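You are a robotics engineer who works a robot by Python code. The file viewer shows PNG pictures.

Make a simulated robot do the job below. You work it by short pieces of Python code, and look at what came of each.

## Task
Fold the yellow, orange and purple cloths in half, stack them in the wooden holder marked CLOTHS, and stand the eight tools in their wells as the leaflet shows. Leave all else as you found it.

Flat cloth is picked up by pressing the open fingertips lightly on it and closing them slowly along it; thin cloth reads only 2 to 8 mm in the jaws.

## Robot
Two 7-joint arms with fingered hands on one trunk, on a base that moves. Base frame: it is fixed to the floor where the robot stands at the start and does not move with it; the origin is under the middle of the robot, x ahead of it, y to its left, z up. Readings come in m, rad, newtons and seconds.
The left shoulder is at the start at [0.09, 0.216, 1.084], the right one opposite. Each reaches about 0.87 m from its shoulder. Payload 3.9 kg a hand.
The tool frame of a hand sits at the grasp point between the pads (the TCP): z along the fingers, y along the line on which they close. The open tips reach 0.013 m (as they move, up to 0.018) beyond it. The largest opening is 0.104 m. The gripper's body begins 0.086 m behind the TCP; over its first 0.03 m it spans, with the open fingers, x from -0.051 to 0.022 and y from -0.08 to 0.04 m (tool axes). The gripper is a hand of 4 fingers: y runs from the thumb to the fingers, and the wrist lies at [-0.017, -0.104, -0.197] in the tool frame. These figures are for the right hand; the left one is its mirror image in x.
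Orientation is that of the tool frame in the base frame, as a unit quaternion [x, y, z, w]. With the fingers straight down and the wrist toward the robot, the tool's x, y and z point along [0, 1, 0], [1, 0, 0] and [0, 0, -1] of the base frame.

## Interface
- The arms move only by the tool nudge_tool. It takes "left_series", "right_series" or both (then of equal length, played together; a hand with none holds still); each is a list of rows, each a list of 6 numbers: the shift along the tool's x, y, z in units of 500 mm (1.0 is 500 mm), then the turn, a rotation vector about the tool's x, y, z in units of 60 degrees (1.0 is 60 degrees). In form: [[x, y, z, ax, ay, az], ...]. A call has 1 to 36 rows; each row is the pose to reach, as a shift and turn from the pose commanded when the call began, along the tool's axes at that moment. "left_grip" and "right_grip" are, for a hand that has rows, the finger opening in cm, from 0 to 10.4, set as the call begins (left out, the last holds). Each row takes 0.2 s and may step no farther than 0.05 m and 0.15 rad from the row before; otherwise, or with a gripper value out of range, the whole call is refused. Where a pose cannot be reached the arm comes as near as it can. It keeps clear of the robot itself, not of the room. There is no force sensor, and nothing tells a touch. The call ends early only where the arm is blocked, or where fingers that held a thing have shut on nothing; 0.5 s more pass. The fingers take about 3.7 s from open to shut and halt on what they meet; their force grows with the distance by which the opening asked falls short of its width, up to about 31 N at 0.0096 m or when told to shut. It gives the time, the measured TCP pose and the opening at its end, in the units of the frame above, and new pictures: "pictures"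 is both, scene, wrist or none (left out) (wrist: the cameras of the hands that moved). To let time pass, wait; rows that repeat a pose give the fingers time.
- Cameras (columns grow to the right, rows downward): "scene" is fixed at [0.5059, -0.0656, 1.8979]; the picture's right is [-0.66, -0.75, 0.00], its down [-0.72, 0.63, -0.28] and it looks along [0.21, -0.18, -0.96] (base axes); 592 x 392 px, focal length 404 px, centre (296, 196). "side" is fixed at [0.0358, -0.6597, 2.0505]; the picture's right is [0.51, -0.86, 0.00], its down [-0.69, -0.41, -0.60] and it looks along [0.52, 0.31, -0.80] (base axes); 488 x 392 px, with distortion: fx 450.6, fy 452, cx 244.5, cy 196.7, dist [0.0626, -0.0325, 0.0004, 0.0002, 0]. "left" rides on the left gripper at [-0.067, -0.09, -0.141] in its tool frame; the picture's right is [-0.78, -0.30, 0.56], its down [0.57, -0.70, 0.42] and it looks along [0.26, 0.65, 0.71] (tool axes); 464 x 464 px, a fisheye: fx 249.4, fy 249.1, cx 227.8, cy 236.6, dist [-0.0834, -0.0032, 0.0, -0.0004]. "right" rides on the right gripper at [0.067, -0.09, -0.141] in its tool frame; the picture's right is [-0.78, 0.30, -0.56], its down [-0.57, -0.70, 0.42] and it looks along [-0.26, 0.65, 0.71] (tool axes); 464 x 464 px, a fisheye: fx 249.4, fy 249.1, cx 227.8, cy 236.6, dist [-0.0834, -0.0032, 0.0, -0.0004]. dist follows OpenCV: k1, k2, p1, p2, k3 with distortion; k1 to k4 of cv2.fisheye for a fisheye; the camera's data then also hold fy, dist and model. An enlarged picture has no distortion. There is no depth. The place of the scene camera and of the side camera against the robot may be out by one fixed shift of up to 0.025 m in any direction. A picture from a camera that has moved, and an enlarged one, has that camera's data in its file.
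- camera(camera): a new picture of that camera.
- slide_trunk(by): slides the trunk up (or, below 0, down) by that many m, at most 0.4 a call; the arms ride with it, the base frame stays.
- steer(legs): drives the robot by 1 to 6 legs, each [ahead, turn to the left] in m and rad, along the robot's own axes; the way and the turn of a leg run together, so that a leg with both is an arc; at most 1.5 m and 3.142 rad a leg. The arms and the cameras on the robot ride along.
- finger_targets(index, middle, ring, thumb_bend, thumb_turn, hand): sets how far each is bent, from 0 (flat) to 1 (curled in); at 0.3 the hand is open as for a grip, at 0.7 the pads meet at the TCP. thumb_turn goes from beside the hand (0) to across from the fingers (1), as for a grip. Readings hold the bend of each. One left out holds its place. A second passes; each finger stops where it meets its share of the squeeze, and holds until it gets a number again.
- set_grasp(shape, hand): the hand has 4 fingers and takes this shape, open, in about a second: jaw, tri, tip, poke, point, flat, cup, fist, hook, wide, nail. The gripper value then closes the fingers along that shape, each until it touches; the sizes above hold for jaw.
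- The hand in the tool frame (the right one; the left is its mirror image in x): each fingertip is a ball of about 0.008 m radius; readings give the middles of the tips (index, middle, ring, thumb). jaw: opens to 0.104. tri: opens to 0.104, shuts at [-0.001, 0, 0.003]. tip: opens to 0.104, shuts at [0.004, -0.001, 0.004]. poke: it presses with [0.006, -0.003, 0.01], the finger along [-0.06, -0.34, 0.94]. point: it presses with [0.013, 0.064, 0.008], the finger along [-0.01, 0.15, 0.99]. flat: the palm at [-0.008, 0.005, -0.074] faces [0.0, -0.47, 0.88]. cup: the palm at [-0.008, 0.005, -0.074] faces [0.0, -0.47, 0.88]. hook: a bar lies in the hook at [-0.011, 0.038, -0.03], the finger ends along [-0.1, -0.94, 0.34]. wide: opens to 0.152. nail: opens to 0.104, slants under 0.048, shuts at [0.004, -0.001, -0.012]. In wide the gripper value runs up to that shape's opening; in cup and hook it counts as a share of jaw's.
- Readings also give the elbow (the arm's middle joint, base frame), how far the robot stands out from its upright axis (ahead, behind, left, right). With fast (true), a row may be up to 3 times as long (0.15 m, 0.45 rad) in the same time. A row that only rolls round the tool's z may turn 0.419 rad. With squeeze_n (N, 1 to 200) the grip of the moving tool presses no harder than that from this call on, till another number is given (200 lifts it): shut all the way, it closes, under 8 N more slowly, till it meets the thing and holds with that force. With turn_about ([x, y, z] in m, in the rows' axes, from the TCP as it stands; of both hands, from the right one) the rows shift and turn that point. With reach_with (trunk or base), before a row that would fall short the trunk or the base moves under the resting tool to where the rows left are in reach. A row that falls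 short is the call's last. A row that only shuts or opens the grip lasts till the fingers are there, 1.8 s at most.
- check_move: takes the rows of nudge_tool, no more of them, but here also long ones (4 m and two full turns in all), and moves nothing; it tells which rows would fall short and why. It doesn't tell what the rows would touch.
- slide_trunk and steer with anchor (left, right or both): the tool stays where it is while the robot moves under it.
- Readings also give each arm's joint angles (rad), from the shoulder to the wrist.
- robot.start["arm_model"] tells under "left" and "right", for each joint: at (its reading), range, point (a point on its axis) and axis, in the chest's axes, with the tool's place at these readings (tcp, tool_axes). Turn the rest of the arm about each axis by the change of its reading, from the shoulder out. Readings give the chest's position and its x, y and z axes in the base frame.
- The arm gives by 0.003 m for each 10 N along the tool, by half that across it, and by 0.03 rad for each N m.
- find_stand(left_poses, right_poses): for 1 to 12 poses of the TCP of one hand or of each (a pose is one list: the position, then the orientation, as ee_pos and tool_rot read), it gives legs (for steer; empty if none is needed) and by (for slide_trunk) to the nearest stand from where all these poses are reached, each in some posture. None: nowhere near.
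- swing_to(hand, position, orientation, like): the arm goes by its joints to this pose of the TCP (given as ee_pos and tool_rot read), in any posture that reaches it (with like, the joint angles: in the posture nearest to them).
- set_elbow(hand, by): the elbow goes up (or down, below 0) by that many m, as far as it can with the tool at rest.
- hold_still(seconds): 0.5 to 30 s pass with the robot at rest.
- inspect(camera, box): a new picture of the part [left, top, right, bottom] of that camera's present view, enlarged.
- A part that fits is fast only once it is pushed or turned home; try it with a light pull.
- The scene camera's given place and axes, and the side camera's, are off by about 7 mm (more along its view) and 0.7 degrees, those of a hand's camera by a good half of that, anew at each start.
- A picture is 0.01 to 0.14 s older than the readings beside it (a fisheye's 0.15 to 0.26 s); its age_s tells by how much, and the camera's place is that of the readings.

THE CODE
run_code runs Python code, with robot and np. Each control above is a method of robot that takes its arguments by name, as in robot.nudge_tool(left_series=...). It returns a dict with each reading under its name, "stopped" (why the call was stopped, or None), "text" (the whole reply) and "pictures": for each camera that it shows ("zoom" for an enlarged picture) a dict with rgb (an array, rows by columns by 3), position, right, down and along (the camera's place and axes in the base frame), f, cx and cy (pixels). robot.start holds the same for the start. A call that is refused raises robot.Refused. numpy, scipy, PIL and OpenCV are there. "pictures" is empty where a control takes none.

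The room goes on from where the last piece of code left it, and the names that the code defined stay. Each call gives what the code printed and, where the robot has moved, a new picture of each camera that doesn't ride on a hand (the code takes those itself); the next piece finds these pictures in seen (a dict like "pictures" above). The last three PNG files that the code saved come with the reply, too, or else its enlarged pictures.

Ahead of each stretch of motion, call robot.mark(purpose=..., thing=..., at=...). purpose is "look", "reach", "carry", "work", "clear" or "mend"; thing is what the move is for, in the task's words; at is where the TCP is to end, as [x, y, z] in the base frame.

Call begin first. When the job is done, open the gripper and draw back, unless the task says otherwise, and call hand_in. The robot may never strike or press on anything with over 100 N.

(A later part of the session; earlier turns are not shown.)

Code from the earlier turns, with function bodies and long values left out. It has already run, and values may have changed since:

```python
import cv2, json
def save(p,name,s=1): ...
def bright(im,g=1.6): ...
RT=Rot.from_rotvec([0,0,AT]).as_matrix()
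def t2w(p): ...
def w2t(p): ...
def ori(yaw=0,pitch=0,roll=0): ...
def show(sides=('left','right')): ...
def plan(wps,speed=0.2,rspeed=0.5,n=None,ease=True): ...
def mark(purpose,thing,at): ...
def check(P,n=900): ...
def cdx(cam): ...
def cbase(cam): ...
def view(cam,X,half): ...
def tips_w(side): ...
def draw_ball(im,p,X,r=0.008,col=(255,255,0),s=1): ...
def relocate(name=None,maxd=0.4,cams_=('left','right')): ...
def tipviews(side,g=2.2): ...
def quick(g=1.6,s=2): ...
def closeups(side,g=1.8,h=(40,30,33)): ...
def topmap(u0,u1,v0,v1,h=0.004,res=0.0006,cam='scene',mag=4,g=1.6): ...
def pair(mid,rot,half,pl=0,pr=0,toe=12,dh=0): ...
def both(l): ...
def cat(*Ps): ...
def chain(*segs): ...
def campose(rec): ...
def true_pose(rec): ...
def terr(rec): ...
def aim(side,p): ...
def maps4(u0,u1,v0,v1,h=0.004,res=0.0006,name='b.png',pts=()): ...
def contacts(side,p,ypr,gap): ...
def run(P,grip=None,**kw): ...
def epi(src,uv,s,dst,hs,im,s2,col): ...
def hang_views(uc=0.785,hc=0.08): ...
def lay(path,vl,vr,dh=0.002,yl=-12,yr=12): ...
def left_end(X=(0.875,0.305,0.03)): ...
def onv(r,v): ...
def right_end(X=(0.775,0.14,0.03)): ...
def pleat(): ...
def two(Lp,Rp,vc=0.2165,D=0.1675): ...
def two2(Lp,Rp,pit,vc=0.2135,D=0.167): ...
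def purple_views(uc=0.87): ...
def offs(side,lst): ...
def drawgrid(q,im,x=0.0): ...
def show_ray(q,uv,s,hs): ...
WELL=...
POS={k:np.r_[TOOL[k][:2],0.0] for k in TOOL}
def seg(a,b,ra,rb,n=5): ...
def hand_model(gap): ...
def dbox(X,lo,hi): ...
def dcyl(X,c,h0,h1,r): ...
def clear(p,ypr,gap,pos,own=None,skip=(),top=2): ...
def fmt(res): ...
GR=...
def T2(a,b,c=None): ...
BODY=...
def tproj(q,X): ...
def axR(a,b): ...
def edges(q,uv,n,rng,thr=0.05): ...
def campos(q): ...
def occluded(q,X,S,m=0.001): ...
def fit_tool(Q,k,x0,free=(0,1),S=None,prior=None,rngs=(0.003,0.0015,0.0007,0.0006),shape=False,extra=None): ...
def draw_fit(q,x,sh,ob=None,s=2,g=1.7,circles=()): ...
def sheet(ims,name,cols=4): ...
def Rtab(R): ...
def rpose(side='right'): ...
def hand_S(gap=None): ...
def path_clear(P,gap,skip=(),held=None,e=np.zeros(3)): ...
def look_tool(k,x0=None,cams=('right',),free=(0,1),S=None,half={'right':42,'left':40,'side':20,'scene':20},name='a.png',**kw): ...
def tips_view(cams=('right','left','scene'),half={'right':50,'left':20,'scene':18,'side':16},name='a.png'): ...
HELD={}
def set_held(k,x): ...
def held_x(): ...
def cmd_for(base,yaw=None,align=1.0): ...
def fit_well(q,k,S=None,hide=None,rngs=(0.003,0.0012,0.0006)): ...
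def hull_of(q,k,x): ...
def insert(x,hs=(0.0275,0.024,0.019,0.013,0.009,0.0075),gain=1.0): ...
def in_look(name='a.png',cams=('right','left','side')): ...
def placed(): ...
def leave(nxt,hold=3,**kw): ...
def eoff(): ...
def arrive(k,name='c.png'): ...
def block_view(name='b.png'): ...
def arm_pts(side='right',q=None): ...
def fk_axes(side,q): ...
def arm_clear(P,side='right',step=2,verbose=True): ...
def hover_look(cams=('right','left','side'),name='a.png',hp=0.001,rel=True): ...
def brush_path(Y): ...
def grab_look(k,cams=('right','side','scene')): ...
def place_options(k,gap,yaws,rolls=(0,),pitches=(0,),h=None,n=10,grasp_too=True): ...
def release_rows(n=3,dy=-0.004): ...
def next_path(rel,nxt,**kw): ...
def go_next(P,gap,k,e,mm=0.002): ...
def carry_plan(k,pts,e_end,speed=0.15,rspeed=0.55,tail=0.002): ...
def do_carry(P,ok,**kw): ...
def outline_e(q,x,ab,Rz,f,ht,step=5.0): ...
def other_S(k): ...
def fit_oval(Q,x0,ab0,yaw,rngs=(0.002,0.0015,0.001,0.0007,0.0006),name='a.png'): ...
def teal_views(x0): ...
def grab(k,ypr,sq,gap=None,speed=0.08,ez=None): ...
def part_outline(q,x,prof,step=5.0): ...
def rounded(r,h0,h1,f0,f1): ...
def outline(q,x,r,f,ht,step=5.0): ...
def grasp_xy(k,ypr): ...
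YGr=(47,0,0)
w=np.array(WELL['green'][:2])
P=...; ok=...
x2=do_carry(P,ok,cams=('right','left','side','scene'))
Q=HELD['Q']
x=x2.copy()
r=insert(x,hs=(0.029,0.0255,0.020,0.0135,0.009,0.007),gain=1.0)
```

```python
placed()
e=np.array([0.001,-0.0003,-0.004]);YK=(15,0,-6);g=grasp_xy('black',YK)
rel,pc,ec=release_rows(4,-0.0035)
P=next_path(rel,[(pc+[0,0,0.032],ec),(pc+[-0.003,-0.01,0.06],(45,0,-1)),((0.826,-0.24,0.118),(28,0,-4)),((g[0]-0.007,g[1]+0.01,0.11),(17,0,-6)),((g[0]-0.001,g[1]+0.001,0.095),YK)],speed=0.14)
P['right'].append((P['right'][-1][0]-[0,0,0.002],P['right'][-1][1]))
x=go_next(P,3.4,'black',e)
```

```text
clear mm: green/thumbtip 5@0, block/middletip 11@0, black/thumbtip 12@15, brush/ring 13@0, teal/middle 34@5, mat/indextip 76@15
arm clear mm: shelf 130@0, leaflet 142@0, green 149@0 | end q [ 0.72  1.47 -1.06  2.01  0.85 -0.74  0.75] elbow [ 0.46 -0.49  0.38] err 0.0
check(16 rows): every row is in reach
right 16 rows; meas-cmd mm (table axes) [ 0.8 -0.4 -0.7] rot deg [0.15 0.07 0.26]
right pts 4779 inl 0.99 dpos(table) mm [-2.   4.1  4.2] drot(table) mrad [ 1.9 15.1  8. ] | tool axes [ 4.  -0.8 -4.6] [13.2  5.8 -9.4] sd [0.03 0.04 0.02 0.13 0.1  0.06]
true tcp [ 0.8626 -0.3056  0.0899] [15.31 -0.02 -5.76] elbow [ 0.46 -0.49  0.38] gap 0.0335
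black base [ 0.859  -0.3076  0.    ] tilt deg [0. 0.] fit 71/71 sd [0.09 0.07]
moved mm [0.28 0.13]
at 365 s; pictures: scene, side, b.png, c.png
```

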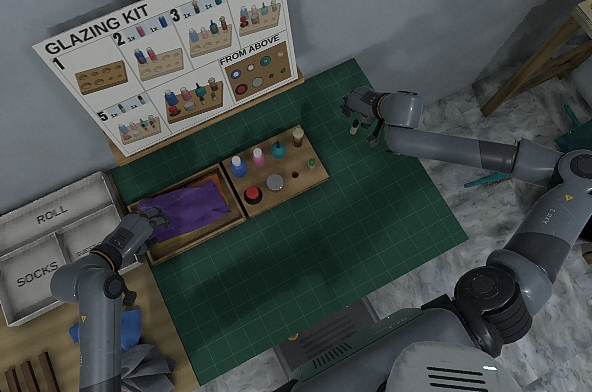

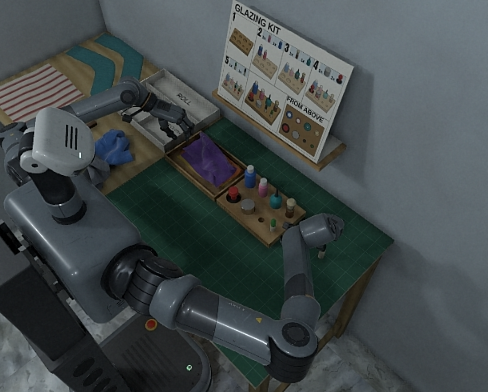

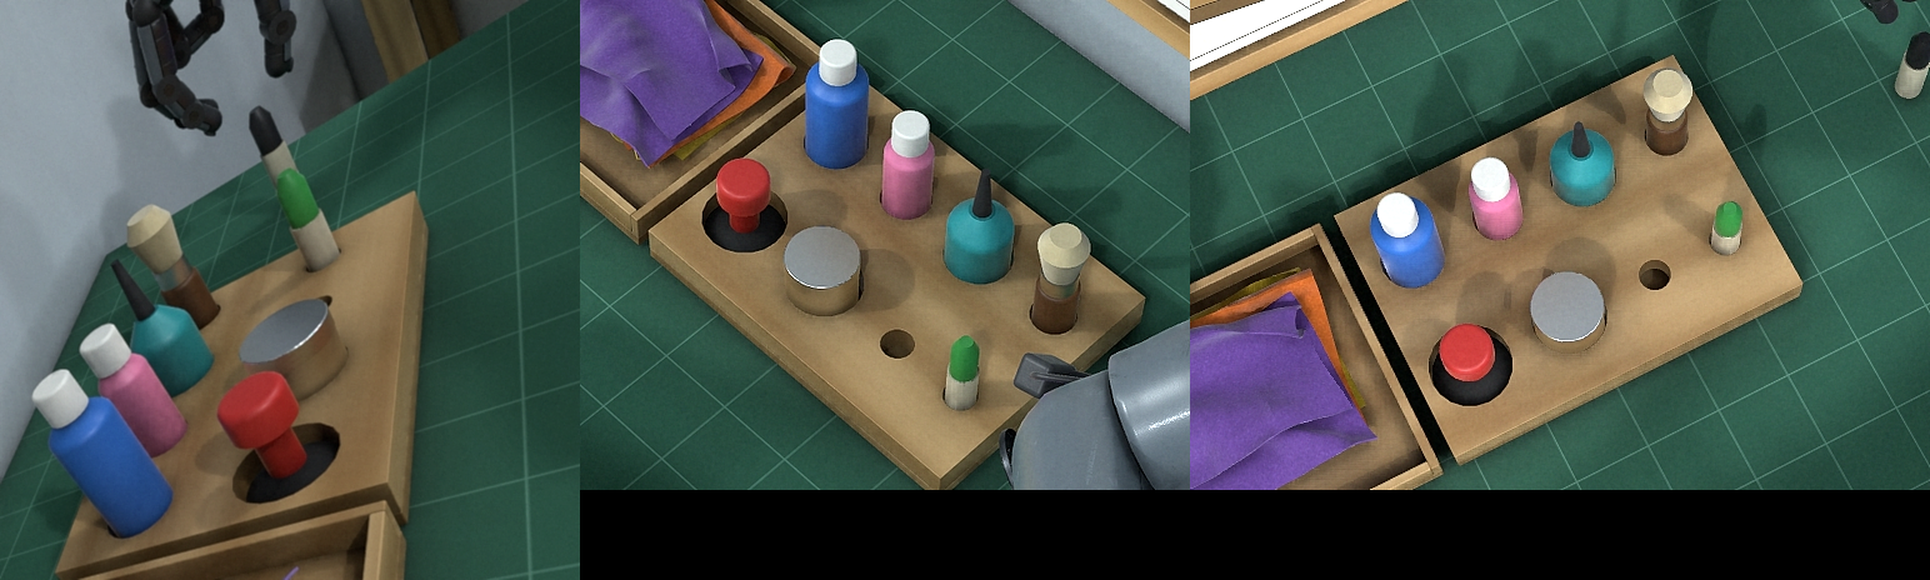

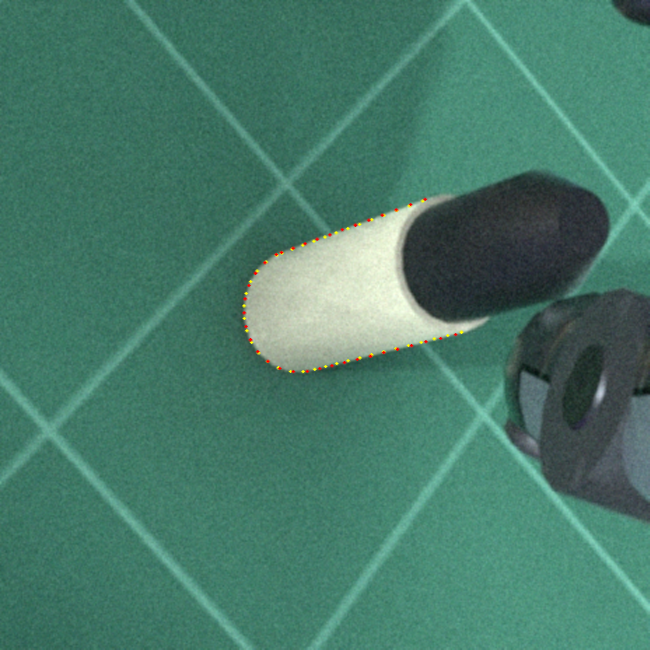

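```python
print(eoff());POS['black'][:2]=(POS['black'][:2]+x[:2])/2;GR['black']=(0.044,0.018)
r=grab('black',YK,5,speed=0.07,ez=-0.0048)
if r: x=grab_look('black',cams=('right','scene','side'))
```

```text
[ 0.0026 -0.0009 -0.0031]
arm clear mm: black 153@3, mat 173@3, green 180@3 | end q [ 0.66  1.4  -1.1   1.94  0.73 -0.69  0.79] elbow [ 0.46 -0.48  0.36] err 0.0
clear mm: black/thumbtip 5@3, mat/indextip 31@3, block/index 105@3, brush/index 111@1
right 4 rows; meas-cmd mm (table axes) [ 1.   0.  -0.4] rot deg [ 0.09 -0.04 -0.06]
right 1 rows; meas-cmd mm (table axes) [ 0.9 -0.1 -0. ] rot deg [ 0.09 -0.04 -0.06]
gap 0.0112 tips [[0.0079, 0.0131, 0.003], [-0.0112, 0.0127, 0.0046], [-0.0305, -0.0067, -0.0582], [0.0011, -0.0145, 0.0032]] t 367.7
right pts 4616 inl 1.00 dpos(table) mm [-3.3  3.7  1.7] drot(table) mrad [ 1.  14.7  8.4] | tool axes [ 4.3 -2.2 -2.1] [13.   4.8 -9.8] sd [0.02 0.03 0.02 0.15 0.1  0.07]
true tcp [ 0.8605 -0.3059  0.0438] want [ 0.8612 -0.3056  0.044 ] eoff [ 0.0019 -0.0013 -0.005 ]
black base [ 0.8586 -0.308   0.    ] tilt deg [-0.22  1.68] fit 70/73 11/32 2/8 sd [ 0.15  0.1  19.21  9.45]
moved [-0.2 -0.3]
held: base in tool [ 3.  -2.4 43.7] axis [-0.0738  0.0046 -0.9972]
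at 368 s; pictures: scene, side, a.png
```

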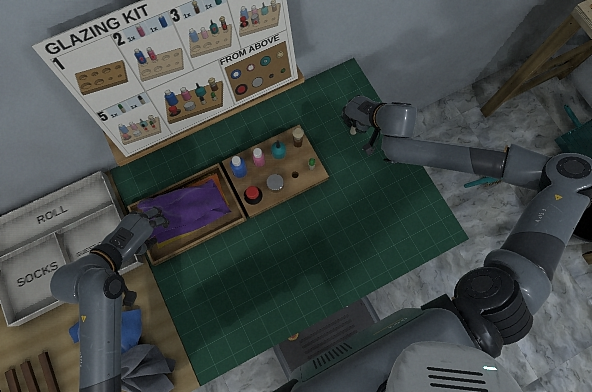

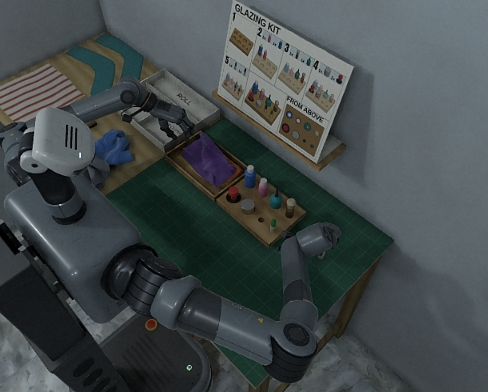

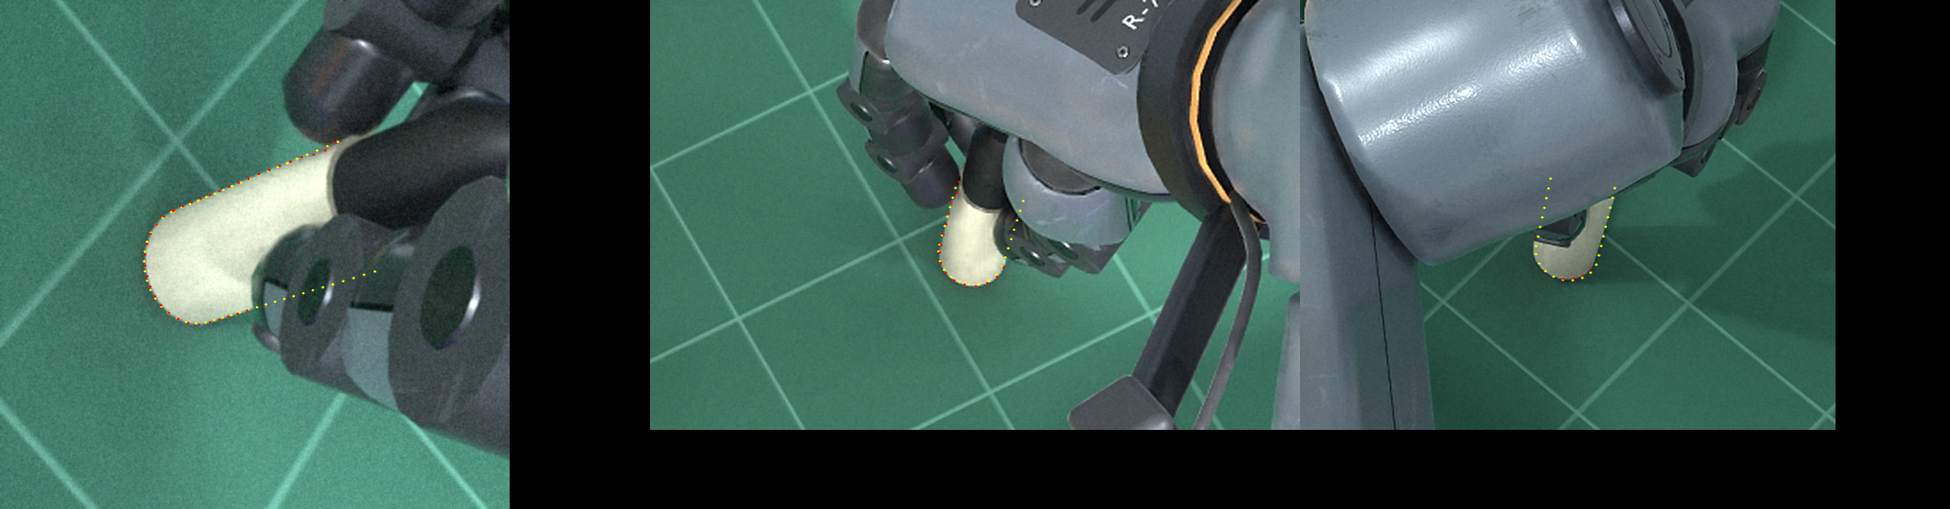

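```python
x[4]*=0.3;set_held('black',x);w=np.array(WELL['black'][:2])
P,ok=carry_plan('black',[((0.853,-0.302,0.022),15),((0.80,-0.245,0.058),11),((0.762,-0.16,0.066),5),((0.772,-0.10,0.06),1),((0.805,-0.0935,0.046),0),((*w,0.031),0)],[0.0003,-0.0015,-0.0035],speed=0.15)
x2=do_carry(P,ok,cams=('right','left','side','scene'))
Q=HELD['Q'];sheet([draw_fit(q,x2,BODY['black'],None,s=2,circles=[((*w,0.026),WELL['black'][2]/2)]) for q in Q],'a.png',2)
```

```text
held: base in tool [ 3.  -2.4 43.7] axis [-0.0935 -0.0006 -0.9956]
clear mm: held-block/ 4@14, teal/middle 20@13, green/ring 26@14, grey/indextip 28@14, held-grey/ 28@12, brush/middle 28@14
arm clear mm: black 158@0, shelf 173@14, mat 178@0 | end q [ 0.86  0.93 -1.23  2.11  0.45 -1.41  1.39] elbow [ 0.56 -0.4   0.29] err 0.0
check(15 rows): every row is in reach
right 15 rows; meas-cmd mm (table axes) [ 0.5 -0.6 -0.8] rot deg [-0.22  0.26  0.28]
0.012 [[0.0082, 0.0123, 0.0042], [-0.0112, 0.0127, 0.0046], [-0.0292, -0.0046, -0.0628], [0.0, -0.0137, 0.0014]]
right pts 4769 inl 0.98 dpos(table) mm [-2.9  4.2  4.3] drot(table) mrad [ 1.2 15.   9. ] | tool axes [ 3.8 -2.9 -4.7] [ 14.    1.2 -10.4] sd [0.03 0.02 0.02 0.08 0.08 0.05]
  right well seen off by mm [ 0.1  -0.45] 49/52 sd [0.08 0.08]
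  left well seen off by mm [ 0.5  -0.56] 42/51 sd [0.09 0.15]
  side well seen off by mm [-0.03 -0.32] 43/48 sd [0.09 0.09]
black predicted off well mm [-0.37 -1.48] h 0.0316 tilt [0.38 0.54]
black    fitted off well mm [-2.05 -2.23] h 0.0334 tilt [3.76 1.32] fit 54/65 46/61 45/46 0/0 sd [0.08 0.09 0.12 4.33 5.23] eoff [ 0.2 -2.5 -2.9]
at 371 s; pictures: scene, side, a.png
```

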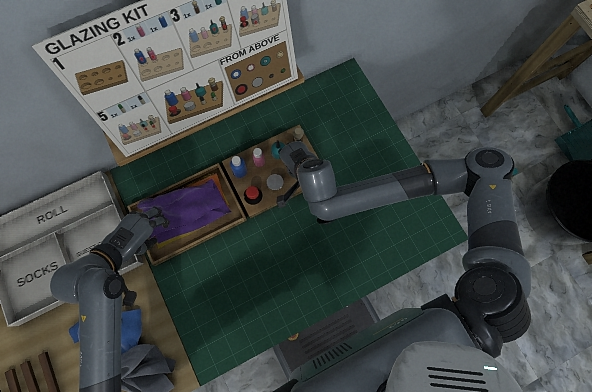

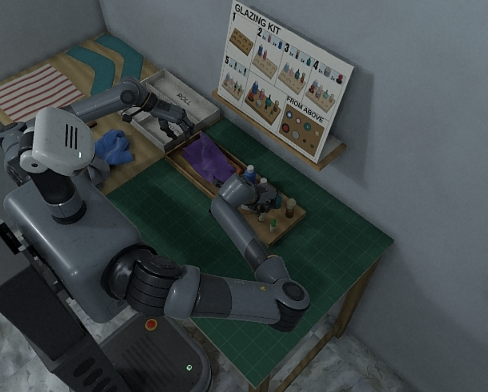

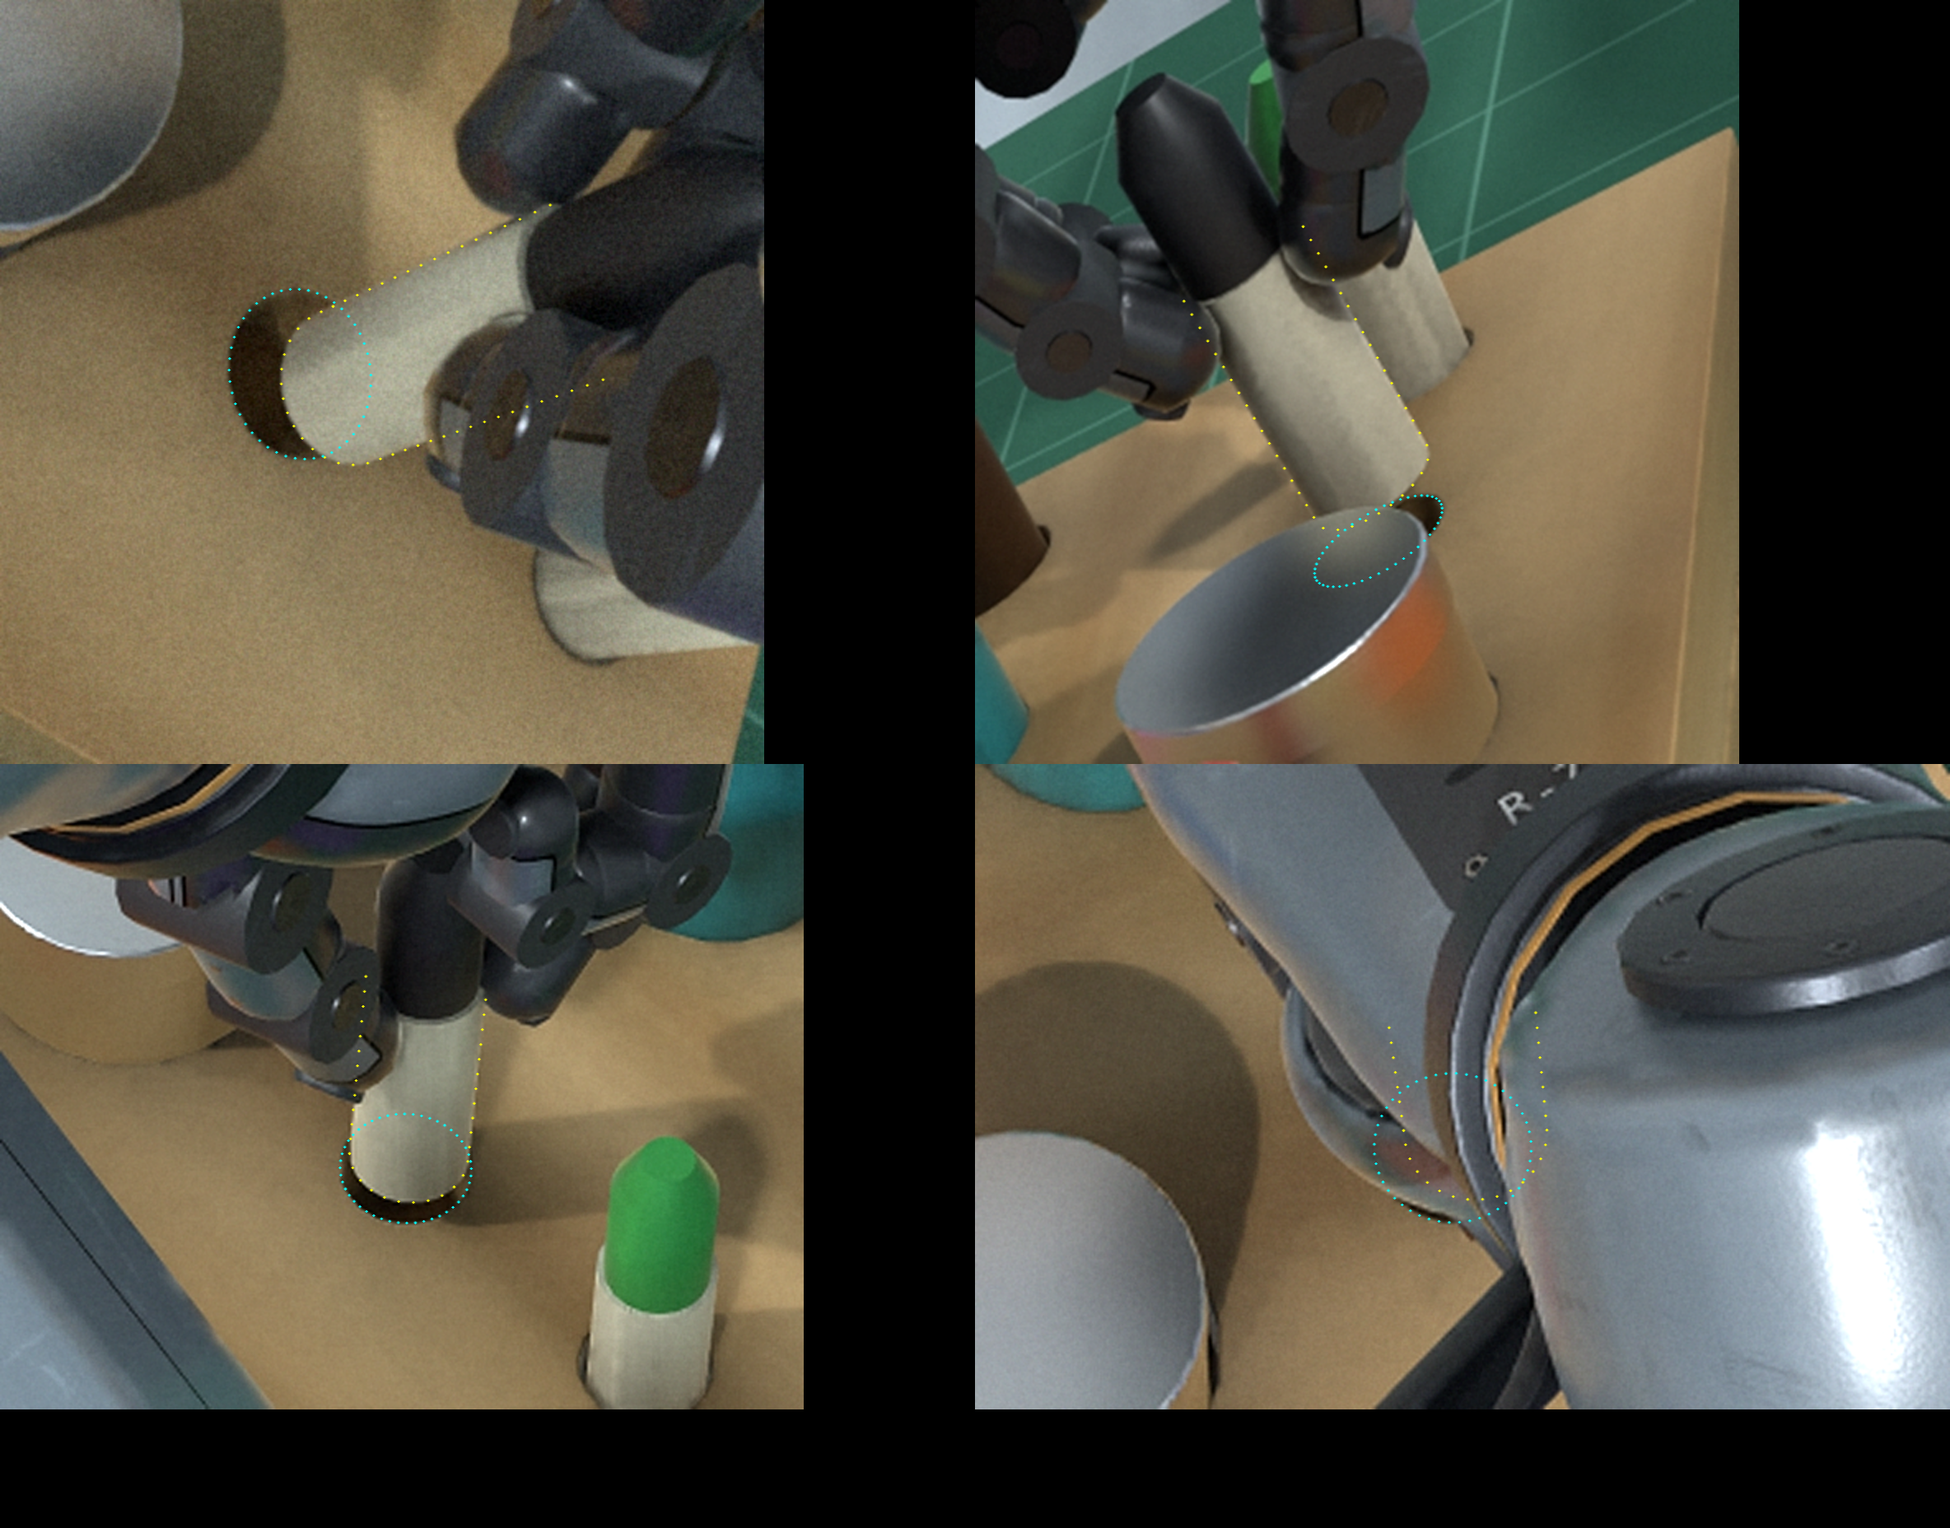

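```python
x=x2.copy();set_held('black',x)
W={'right':[cmd_for(np.r_[w+0.3*(x[:2]-w),0.032],align=0.55),cmd_for(np.r_[w,0.030],align=0.85),cmd_for(np.r_[w,0.029],align=0.85)]}
P={'right':[(t2w(p_),RT@ori(*e_)) for p_,e_ in W['right']]}
path_clear(P,0.014,skip=('black',),e=eoff())
r=run(P);print(r['right_finger_gap'],r['right_fingertips'])
_hand_S0=hand_S
def hand_S(gap=None):
    ph=np.linspace(0,2*np.pi,14,endpoint=False);c=POS['grey']
    tin=np.array([[c[0]+0.016*np.cos(a),c[1]+0.016*np.sin(a),0.047,0.008] for a in ph]+[[c[0],c[1],0.04,0.016]])
    return np.vstack([_hand_S0(gap),tin])
x2=hover_look(cams=('right','left','side'))
hand_S=_hand_S0
```

```text
held: base in tool [ 2.1 -4.  42. ] axis [-0.08    0.0582 -0.995 ]
clear mm: teal/middle 22@0, green/ring 23@2, grey/indextip 27@2, brush/middle 29@0
right 3 rows; meas-cmd mm (table axes) [0.9 0.1 0.3] rot deg [0.05 0.18 0.19]
0.012 [[0.0082, 0.0123, 0.0042], [-0.0112, 0.0127, 0.0046], [-0.0292, -0.0046, -0.0628], [0.0, -0.0137, 0.0014]]
right pts 4719 inl 0.99 dpos(table) mm [-2.7  4.2  4. ] drot(table) mrad [ 0.7 15.7  8.2] | tool axes [ 3.9 -2.5 -4.4] [15.1  1.1 -9.3] sd [0.03 0.02 0.02 0.08 0.08 0.05]
  right well seen off by mm [ 0.13 -0.42] 47/47 sd [0.08 0.09]
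  left well seen off by mm [ 0.52 -0.19] 16/16 sd [0.1  0.29]
  side well seen off by mm [-0.08 -0.53] 52/52 sd [0.08 0.09]
black predicted off well mm [0.4  0.92] h 0.0296 tilt [ 0.5  -0.05]
black    fitted off well mm [0.22 1.1 ] h 0.0301 tilt [0.52 0.2 ] fit 63/65 37/51 43/46 sd [0.08 0.08 0.13 4.16 4.87] eoff [ 0.6 -1.8 -2.3]
at 372 s; pictures: scene, side, a.png
```

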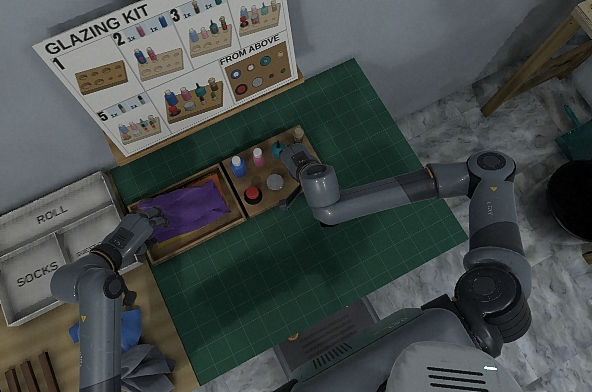

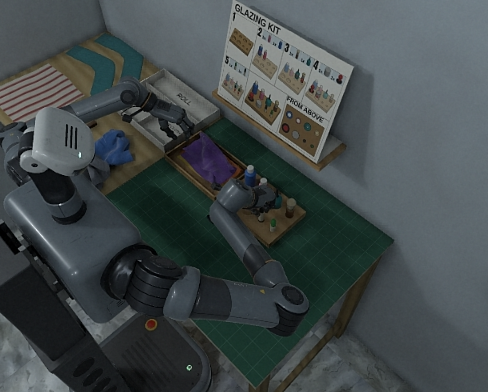

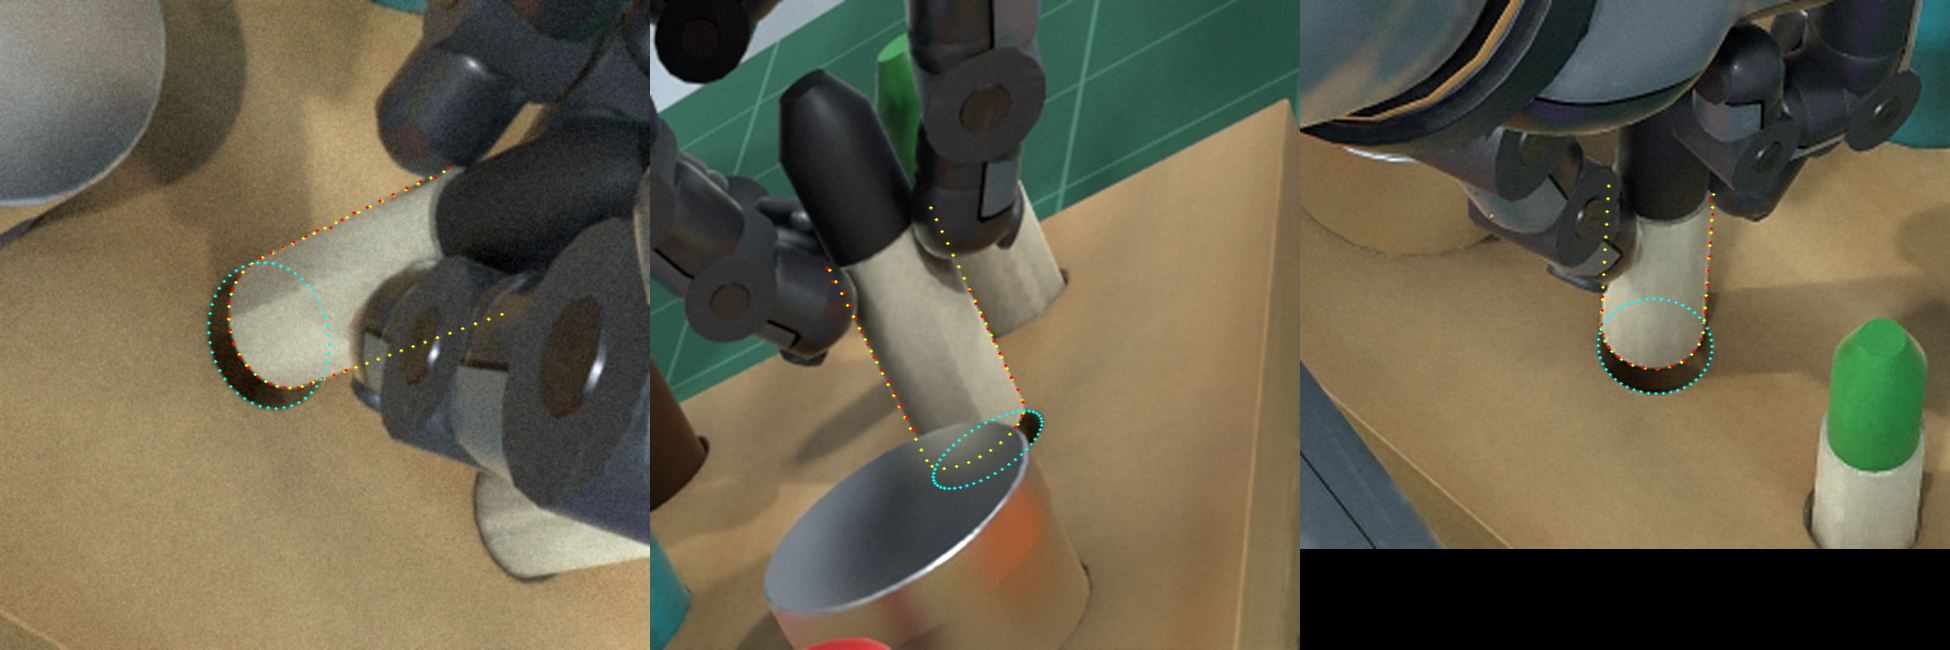

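```python
x=x2.copy();set_held('black',x)
r=insert(x,hs=(0.0288,0.026,0.021,0.0145,0.0095,0.0072),gain=1.05)
in_look(cams=('right','left','side'))
```

```text
held: base in tool [ 2.2 -4.2 41.6] axis [-0.0756  0.0584 -0.9954]
right 6 rows; meas-cmd mm (table axes) [1.2 0.6 2.3] rot deg [-0.09  0.    0.12]
0.0122 [[0.0075, 0.0117, 0.0028], [-0.0107, 0.0112, 0.0033], [-0.0292, -0.0046, -0.0628], [-0.0002, -0.0151, 0.0036]]
right pts 4582 inl 0.99 dpos(table) mm [-2.3  3.8  3.7] drot(table) mrad [ 1.8 15.5  9.5] | tool axes [ 3.5 -2.1 -4.1] [ 14.7   2.4 -10.5] sd [0.02 0.02 0.02 0.09 0.08 0.05]
true tcp [ 0.8148 -0.0927  0.0506] predicted base [ 0.8128 -0.0937  0.0088] off [0.96 0.09]
at 373 s; pictures: scene, side, a.png
```

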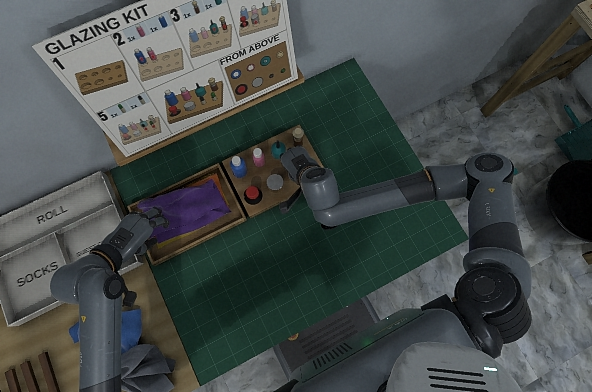

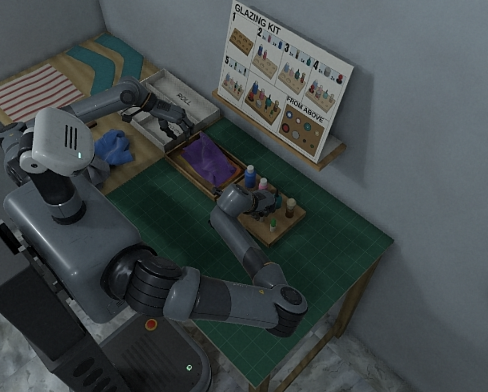

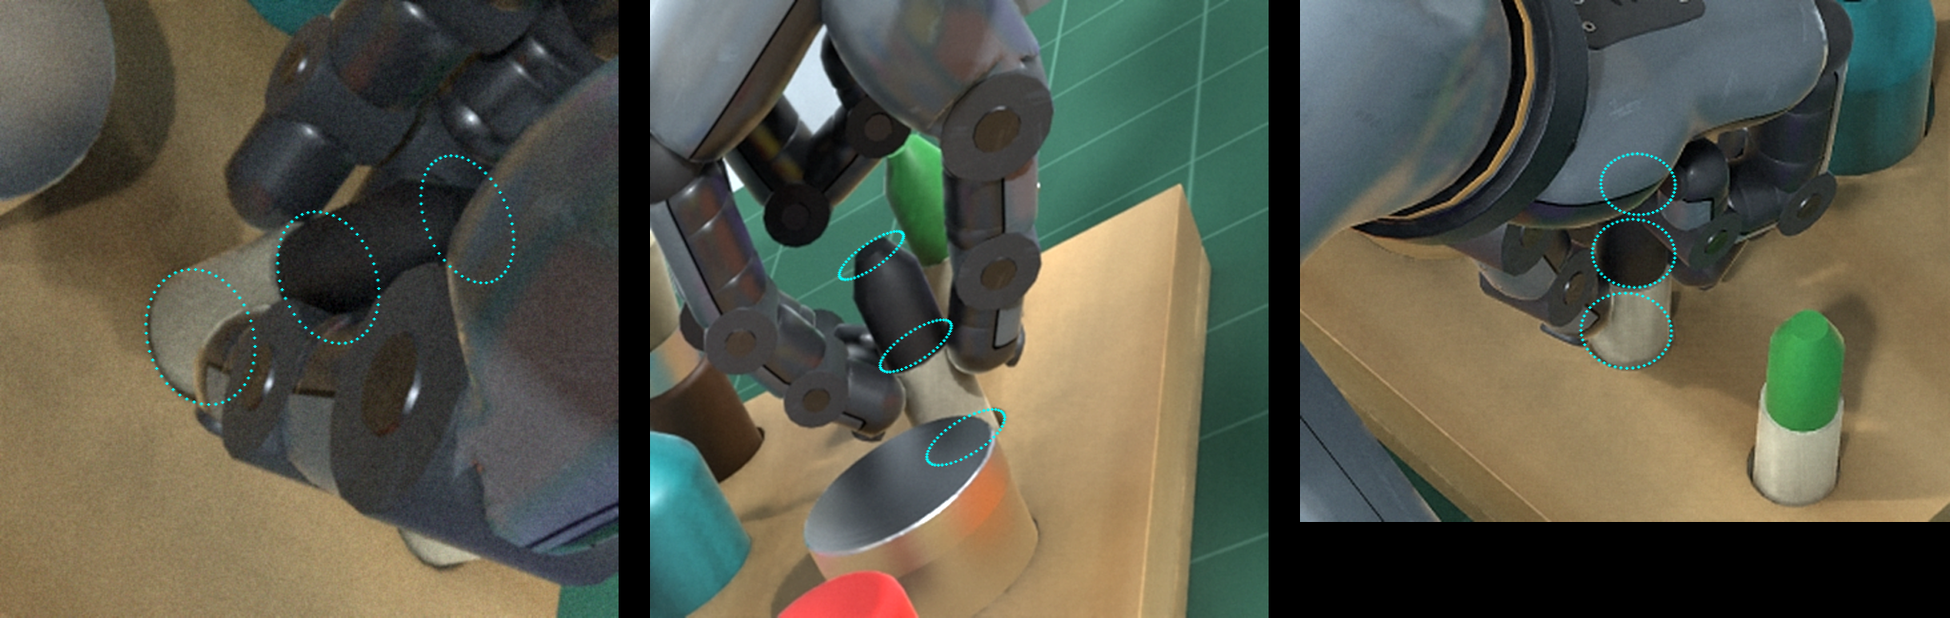

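```python
placed()
X=t2w([0.86,0.215,0.035])
V=[view('side',X,34),view('scene',X,38),view('left',t2w([0.85,0.2,0.03]),110),view('right',t2w([0.86,0.2,0.03]),70)]
sheet([cv2.resize(bright(q['rgb'],1.6),None,fx=1.65,fy=1.65,interpolation=cv2.INTER_CUBIC) for q in V],'a.png',2)
```

```text
at 373 s; pictures: a.png
```

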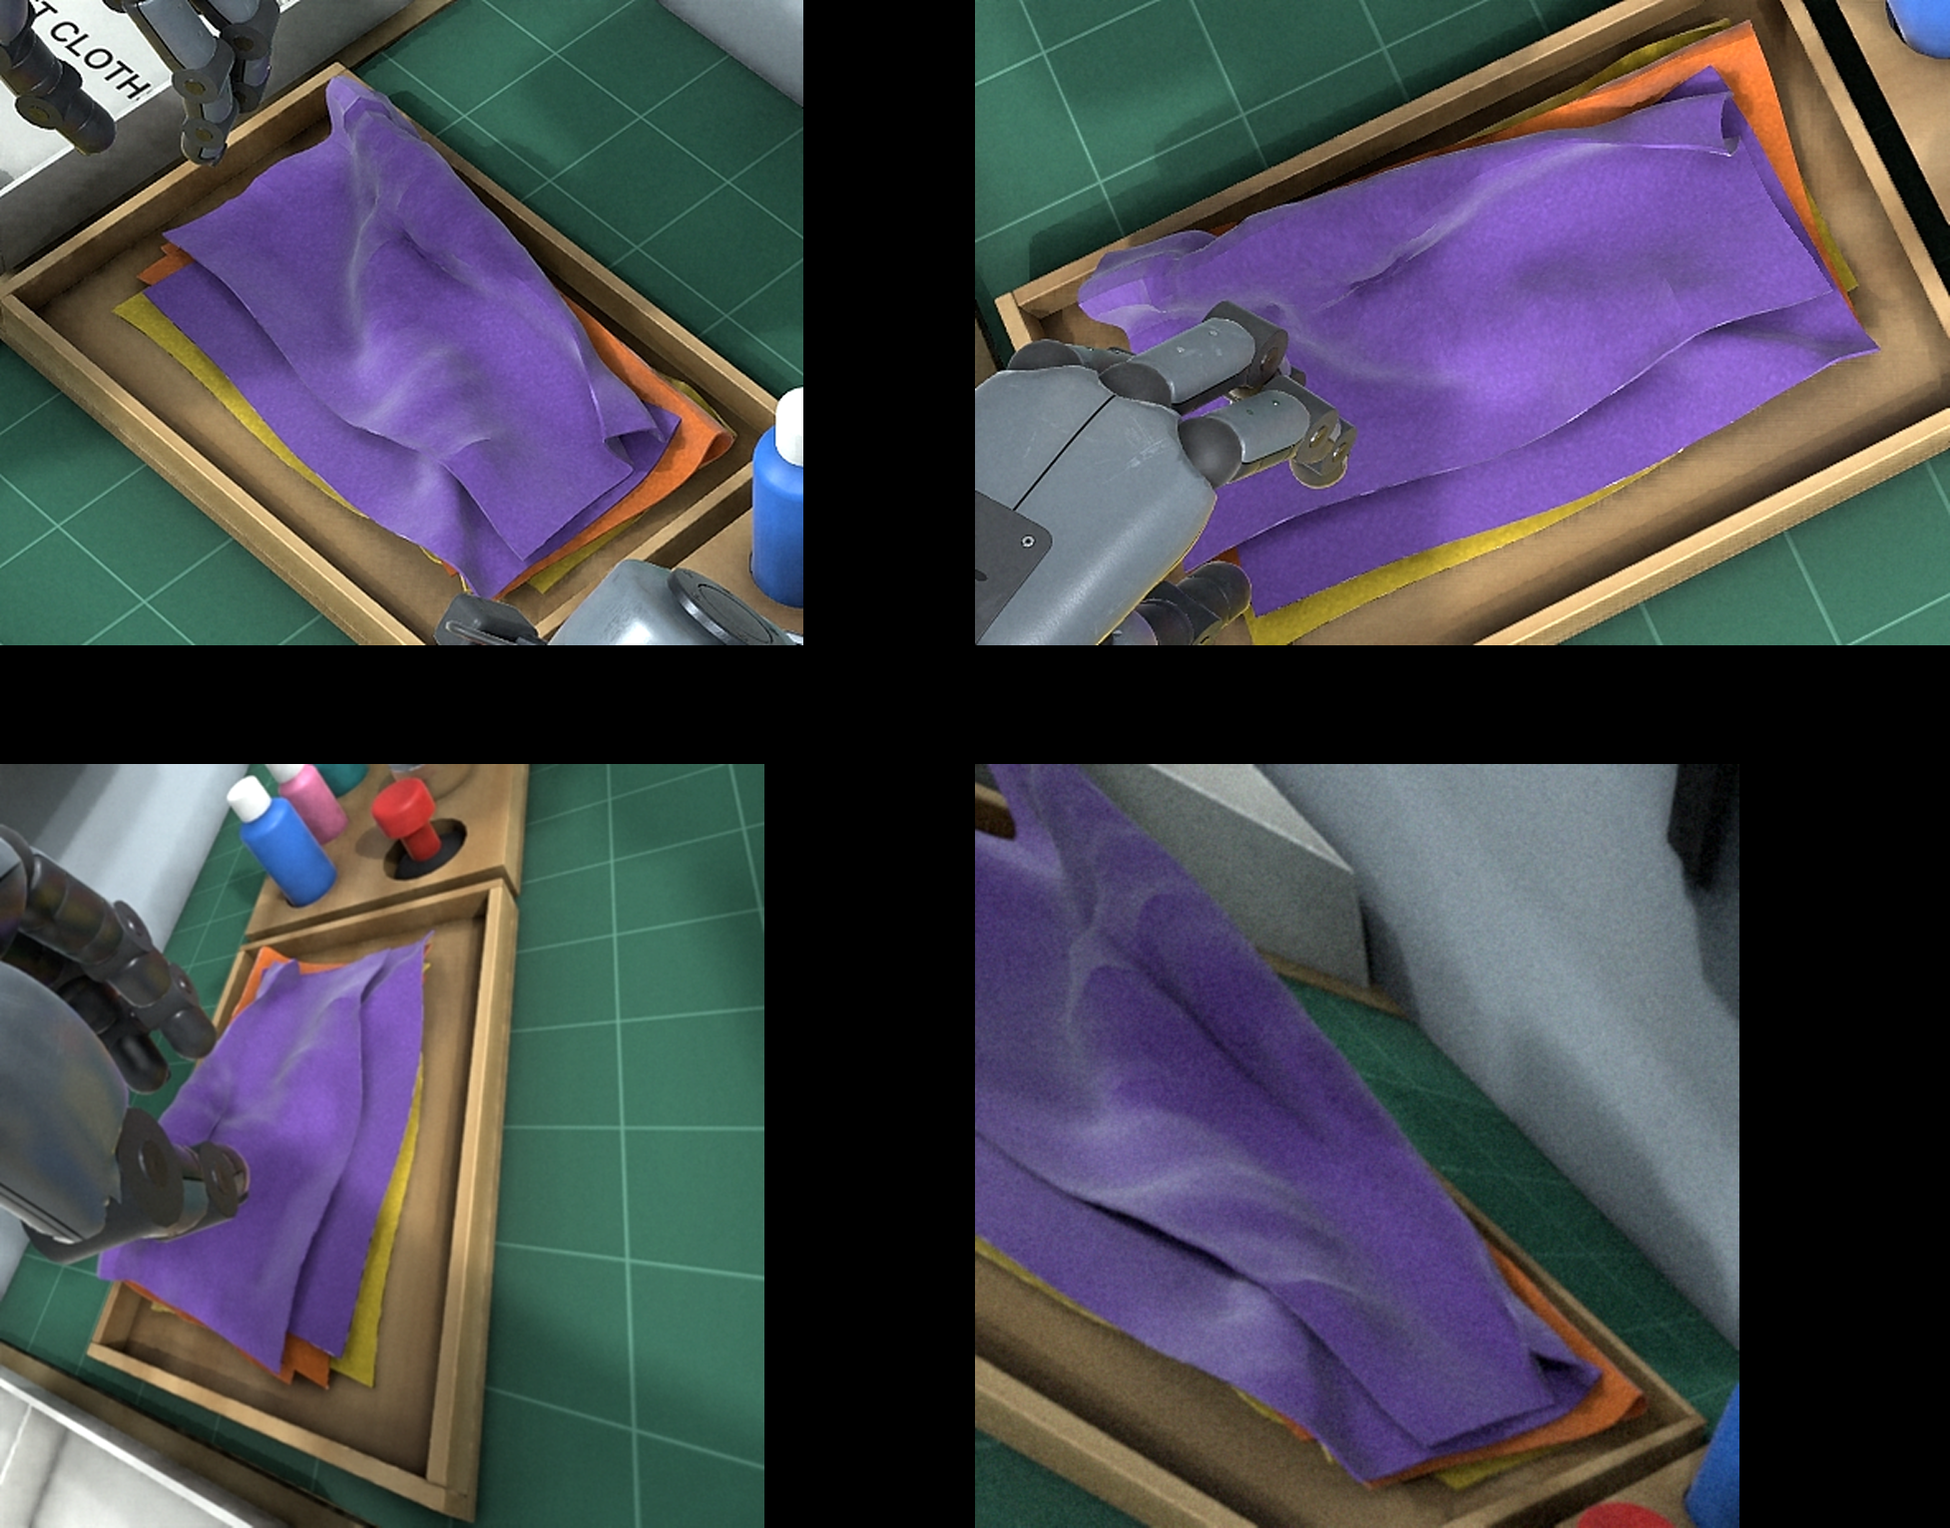

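```python
e=eoff()
rel,pc,ec=release_rows(3,-0.003)
P=next_path(rel,[(pc+[0,0,0.035],ec),(pc+[-0.008,-0.002,0.07],(1,2,-4))],speed=0.10)
m=path_clear(P,0.031,e=e);a=arm_clear(P);r=check(P,300)
if m>0.002 and 'every row is in reach' in r['text']:
    mark('clear','black marker',w2t(P['right'][-1][0]))
    r=run(P,grip=3.1);block_view()
```

```text
clear mm: black/thumbtip 4@0, green/ring 8@2, block/thumbtip 12@0, teal/middle 21@3
arm clear mm: black 150@0, green 155@0, mat 161@2 | end q [ 0.86  1.01 -1.16  2.23  0.48 -1.44  1.39] elbow [ 0.55 -0.42  0.31] err 0.0
check(8 rows): every row is in reach
right 8 rows; meas-cmd mm (table axes) [ 1.  -0.3  0.1] rot deg [-0.33  0.01 -0.06]
at 376 s; pictures: scene, side, b.png
```

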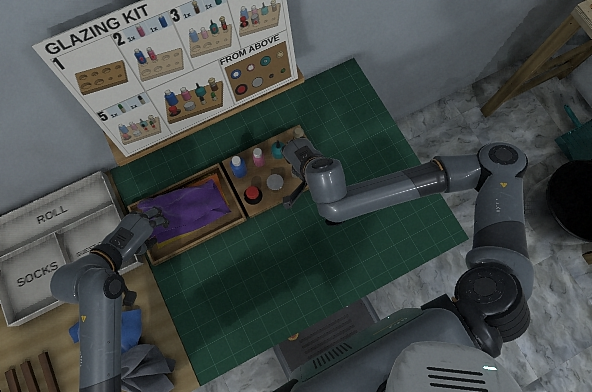

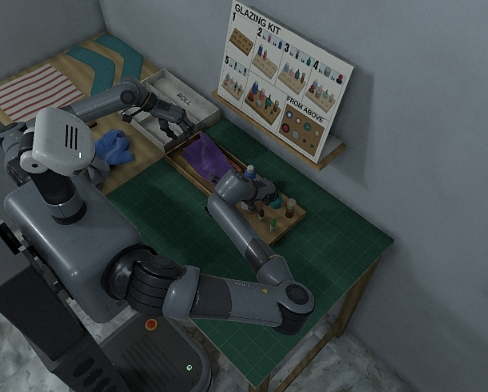

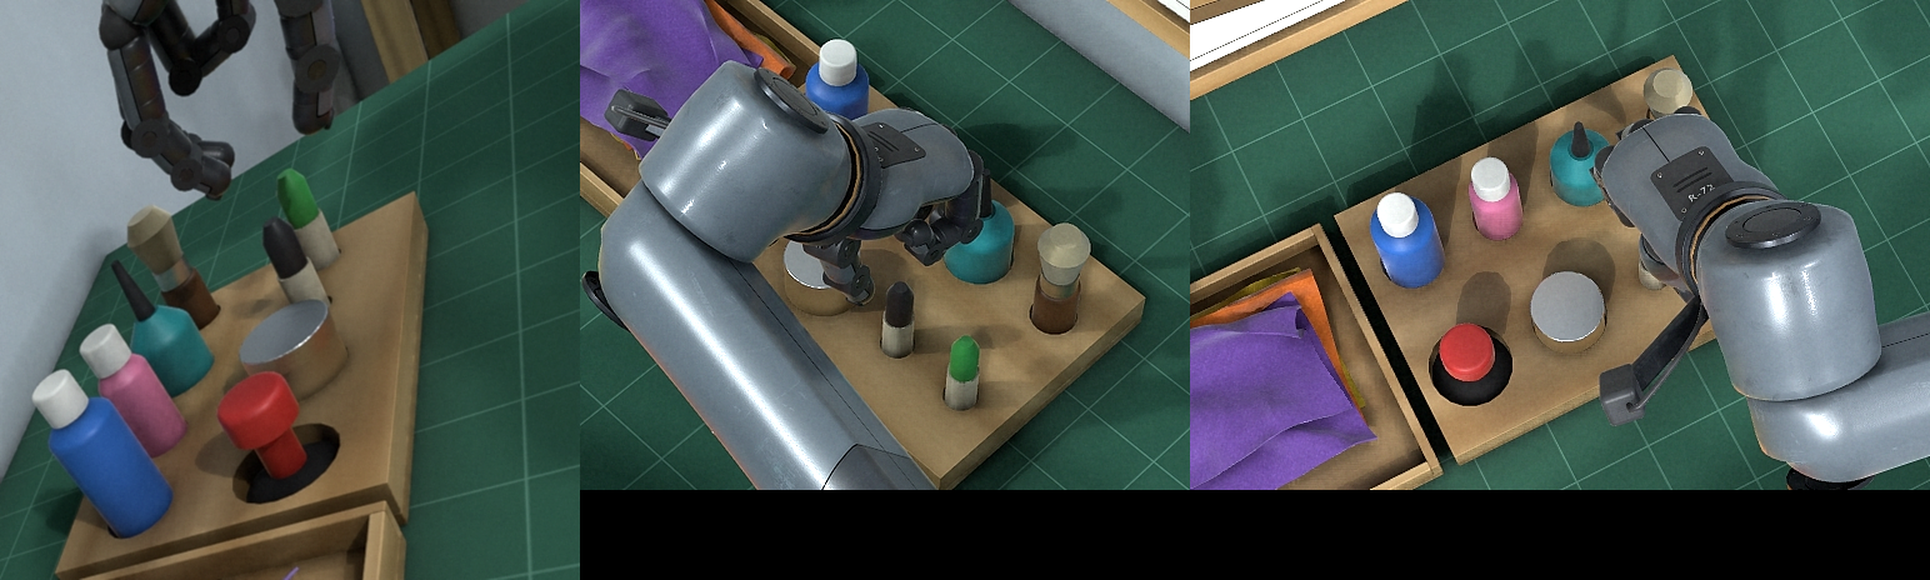

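```python
W={'right':[((0.785,-0.11,0.165),(6,1,-2)),((0.705,-0.19,0.225),(22,-3,0))],'left':[((0.775,0.277,0.18),(-50,10,0)),((0.70,0.28,0.235),(-38,0,0))]}
P=plan(W,speed=0.14)
m=path_clear(P,np.linspace(0.035,0.08,len(P['right'])));r=check(P,500)
if m>0.01 and 'every row is in reach' in r['text']:
    mark('clear','tools and cloths',W['right'][-1][0])
    r=run(P,grip=8.0);show()
    V=[view('scene',t2w([0.85,0.085,0.04]),82),view('side',t2w([0.85,0.085,0.04]),66)]
    sheet([cv2.resize(bright(q['rgb'],1.6),None,fx=1.7,fy=1.7,interpolation=cv2.INTER_CUBIC) for q in V],'a.png',2)
    save(topmap(0.74,0.97,-0.2,0.37,0.028,0.0004,cam='scene')[0],'b.png',1.3)
```

```text
clear mm: black/indextip 37@0, green/middletip 49@0, teal/middle 51@0, brush/middletip 80@2
check(8 rows): right hand would fall short: row 7, 8 (row 7: joint 4, 6 at its end (1 is at the shoulder); short by 0.009 m and 0.017 rad; another posture of the arm reaches the last pose; with reach_with the robot looks for a place from which the rows are in reach)
at 376 s; pictures: scene, side
```

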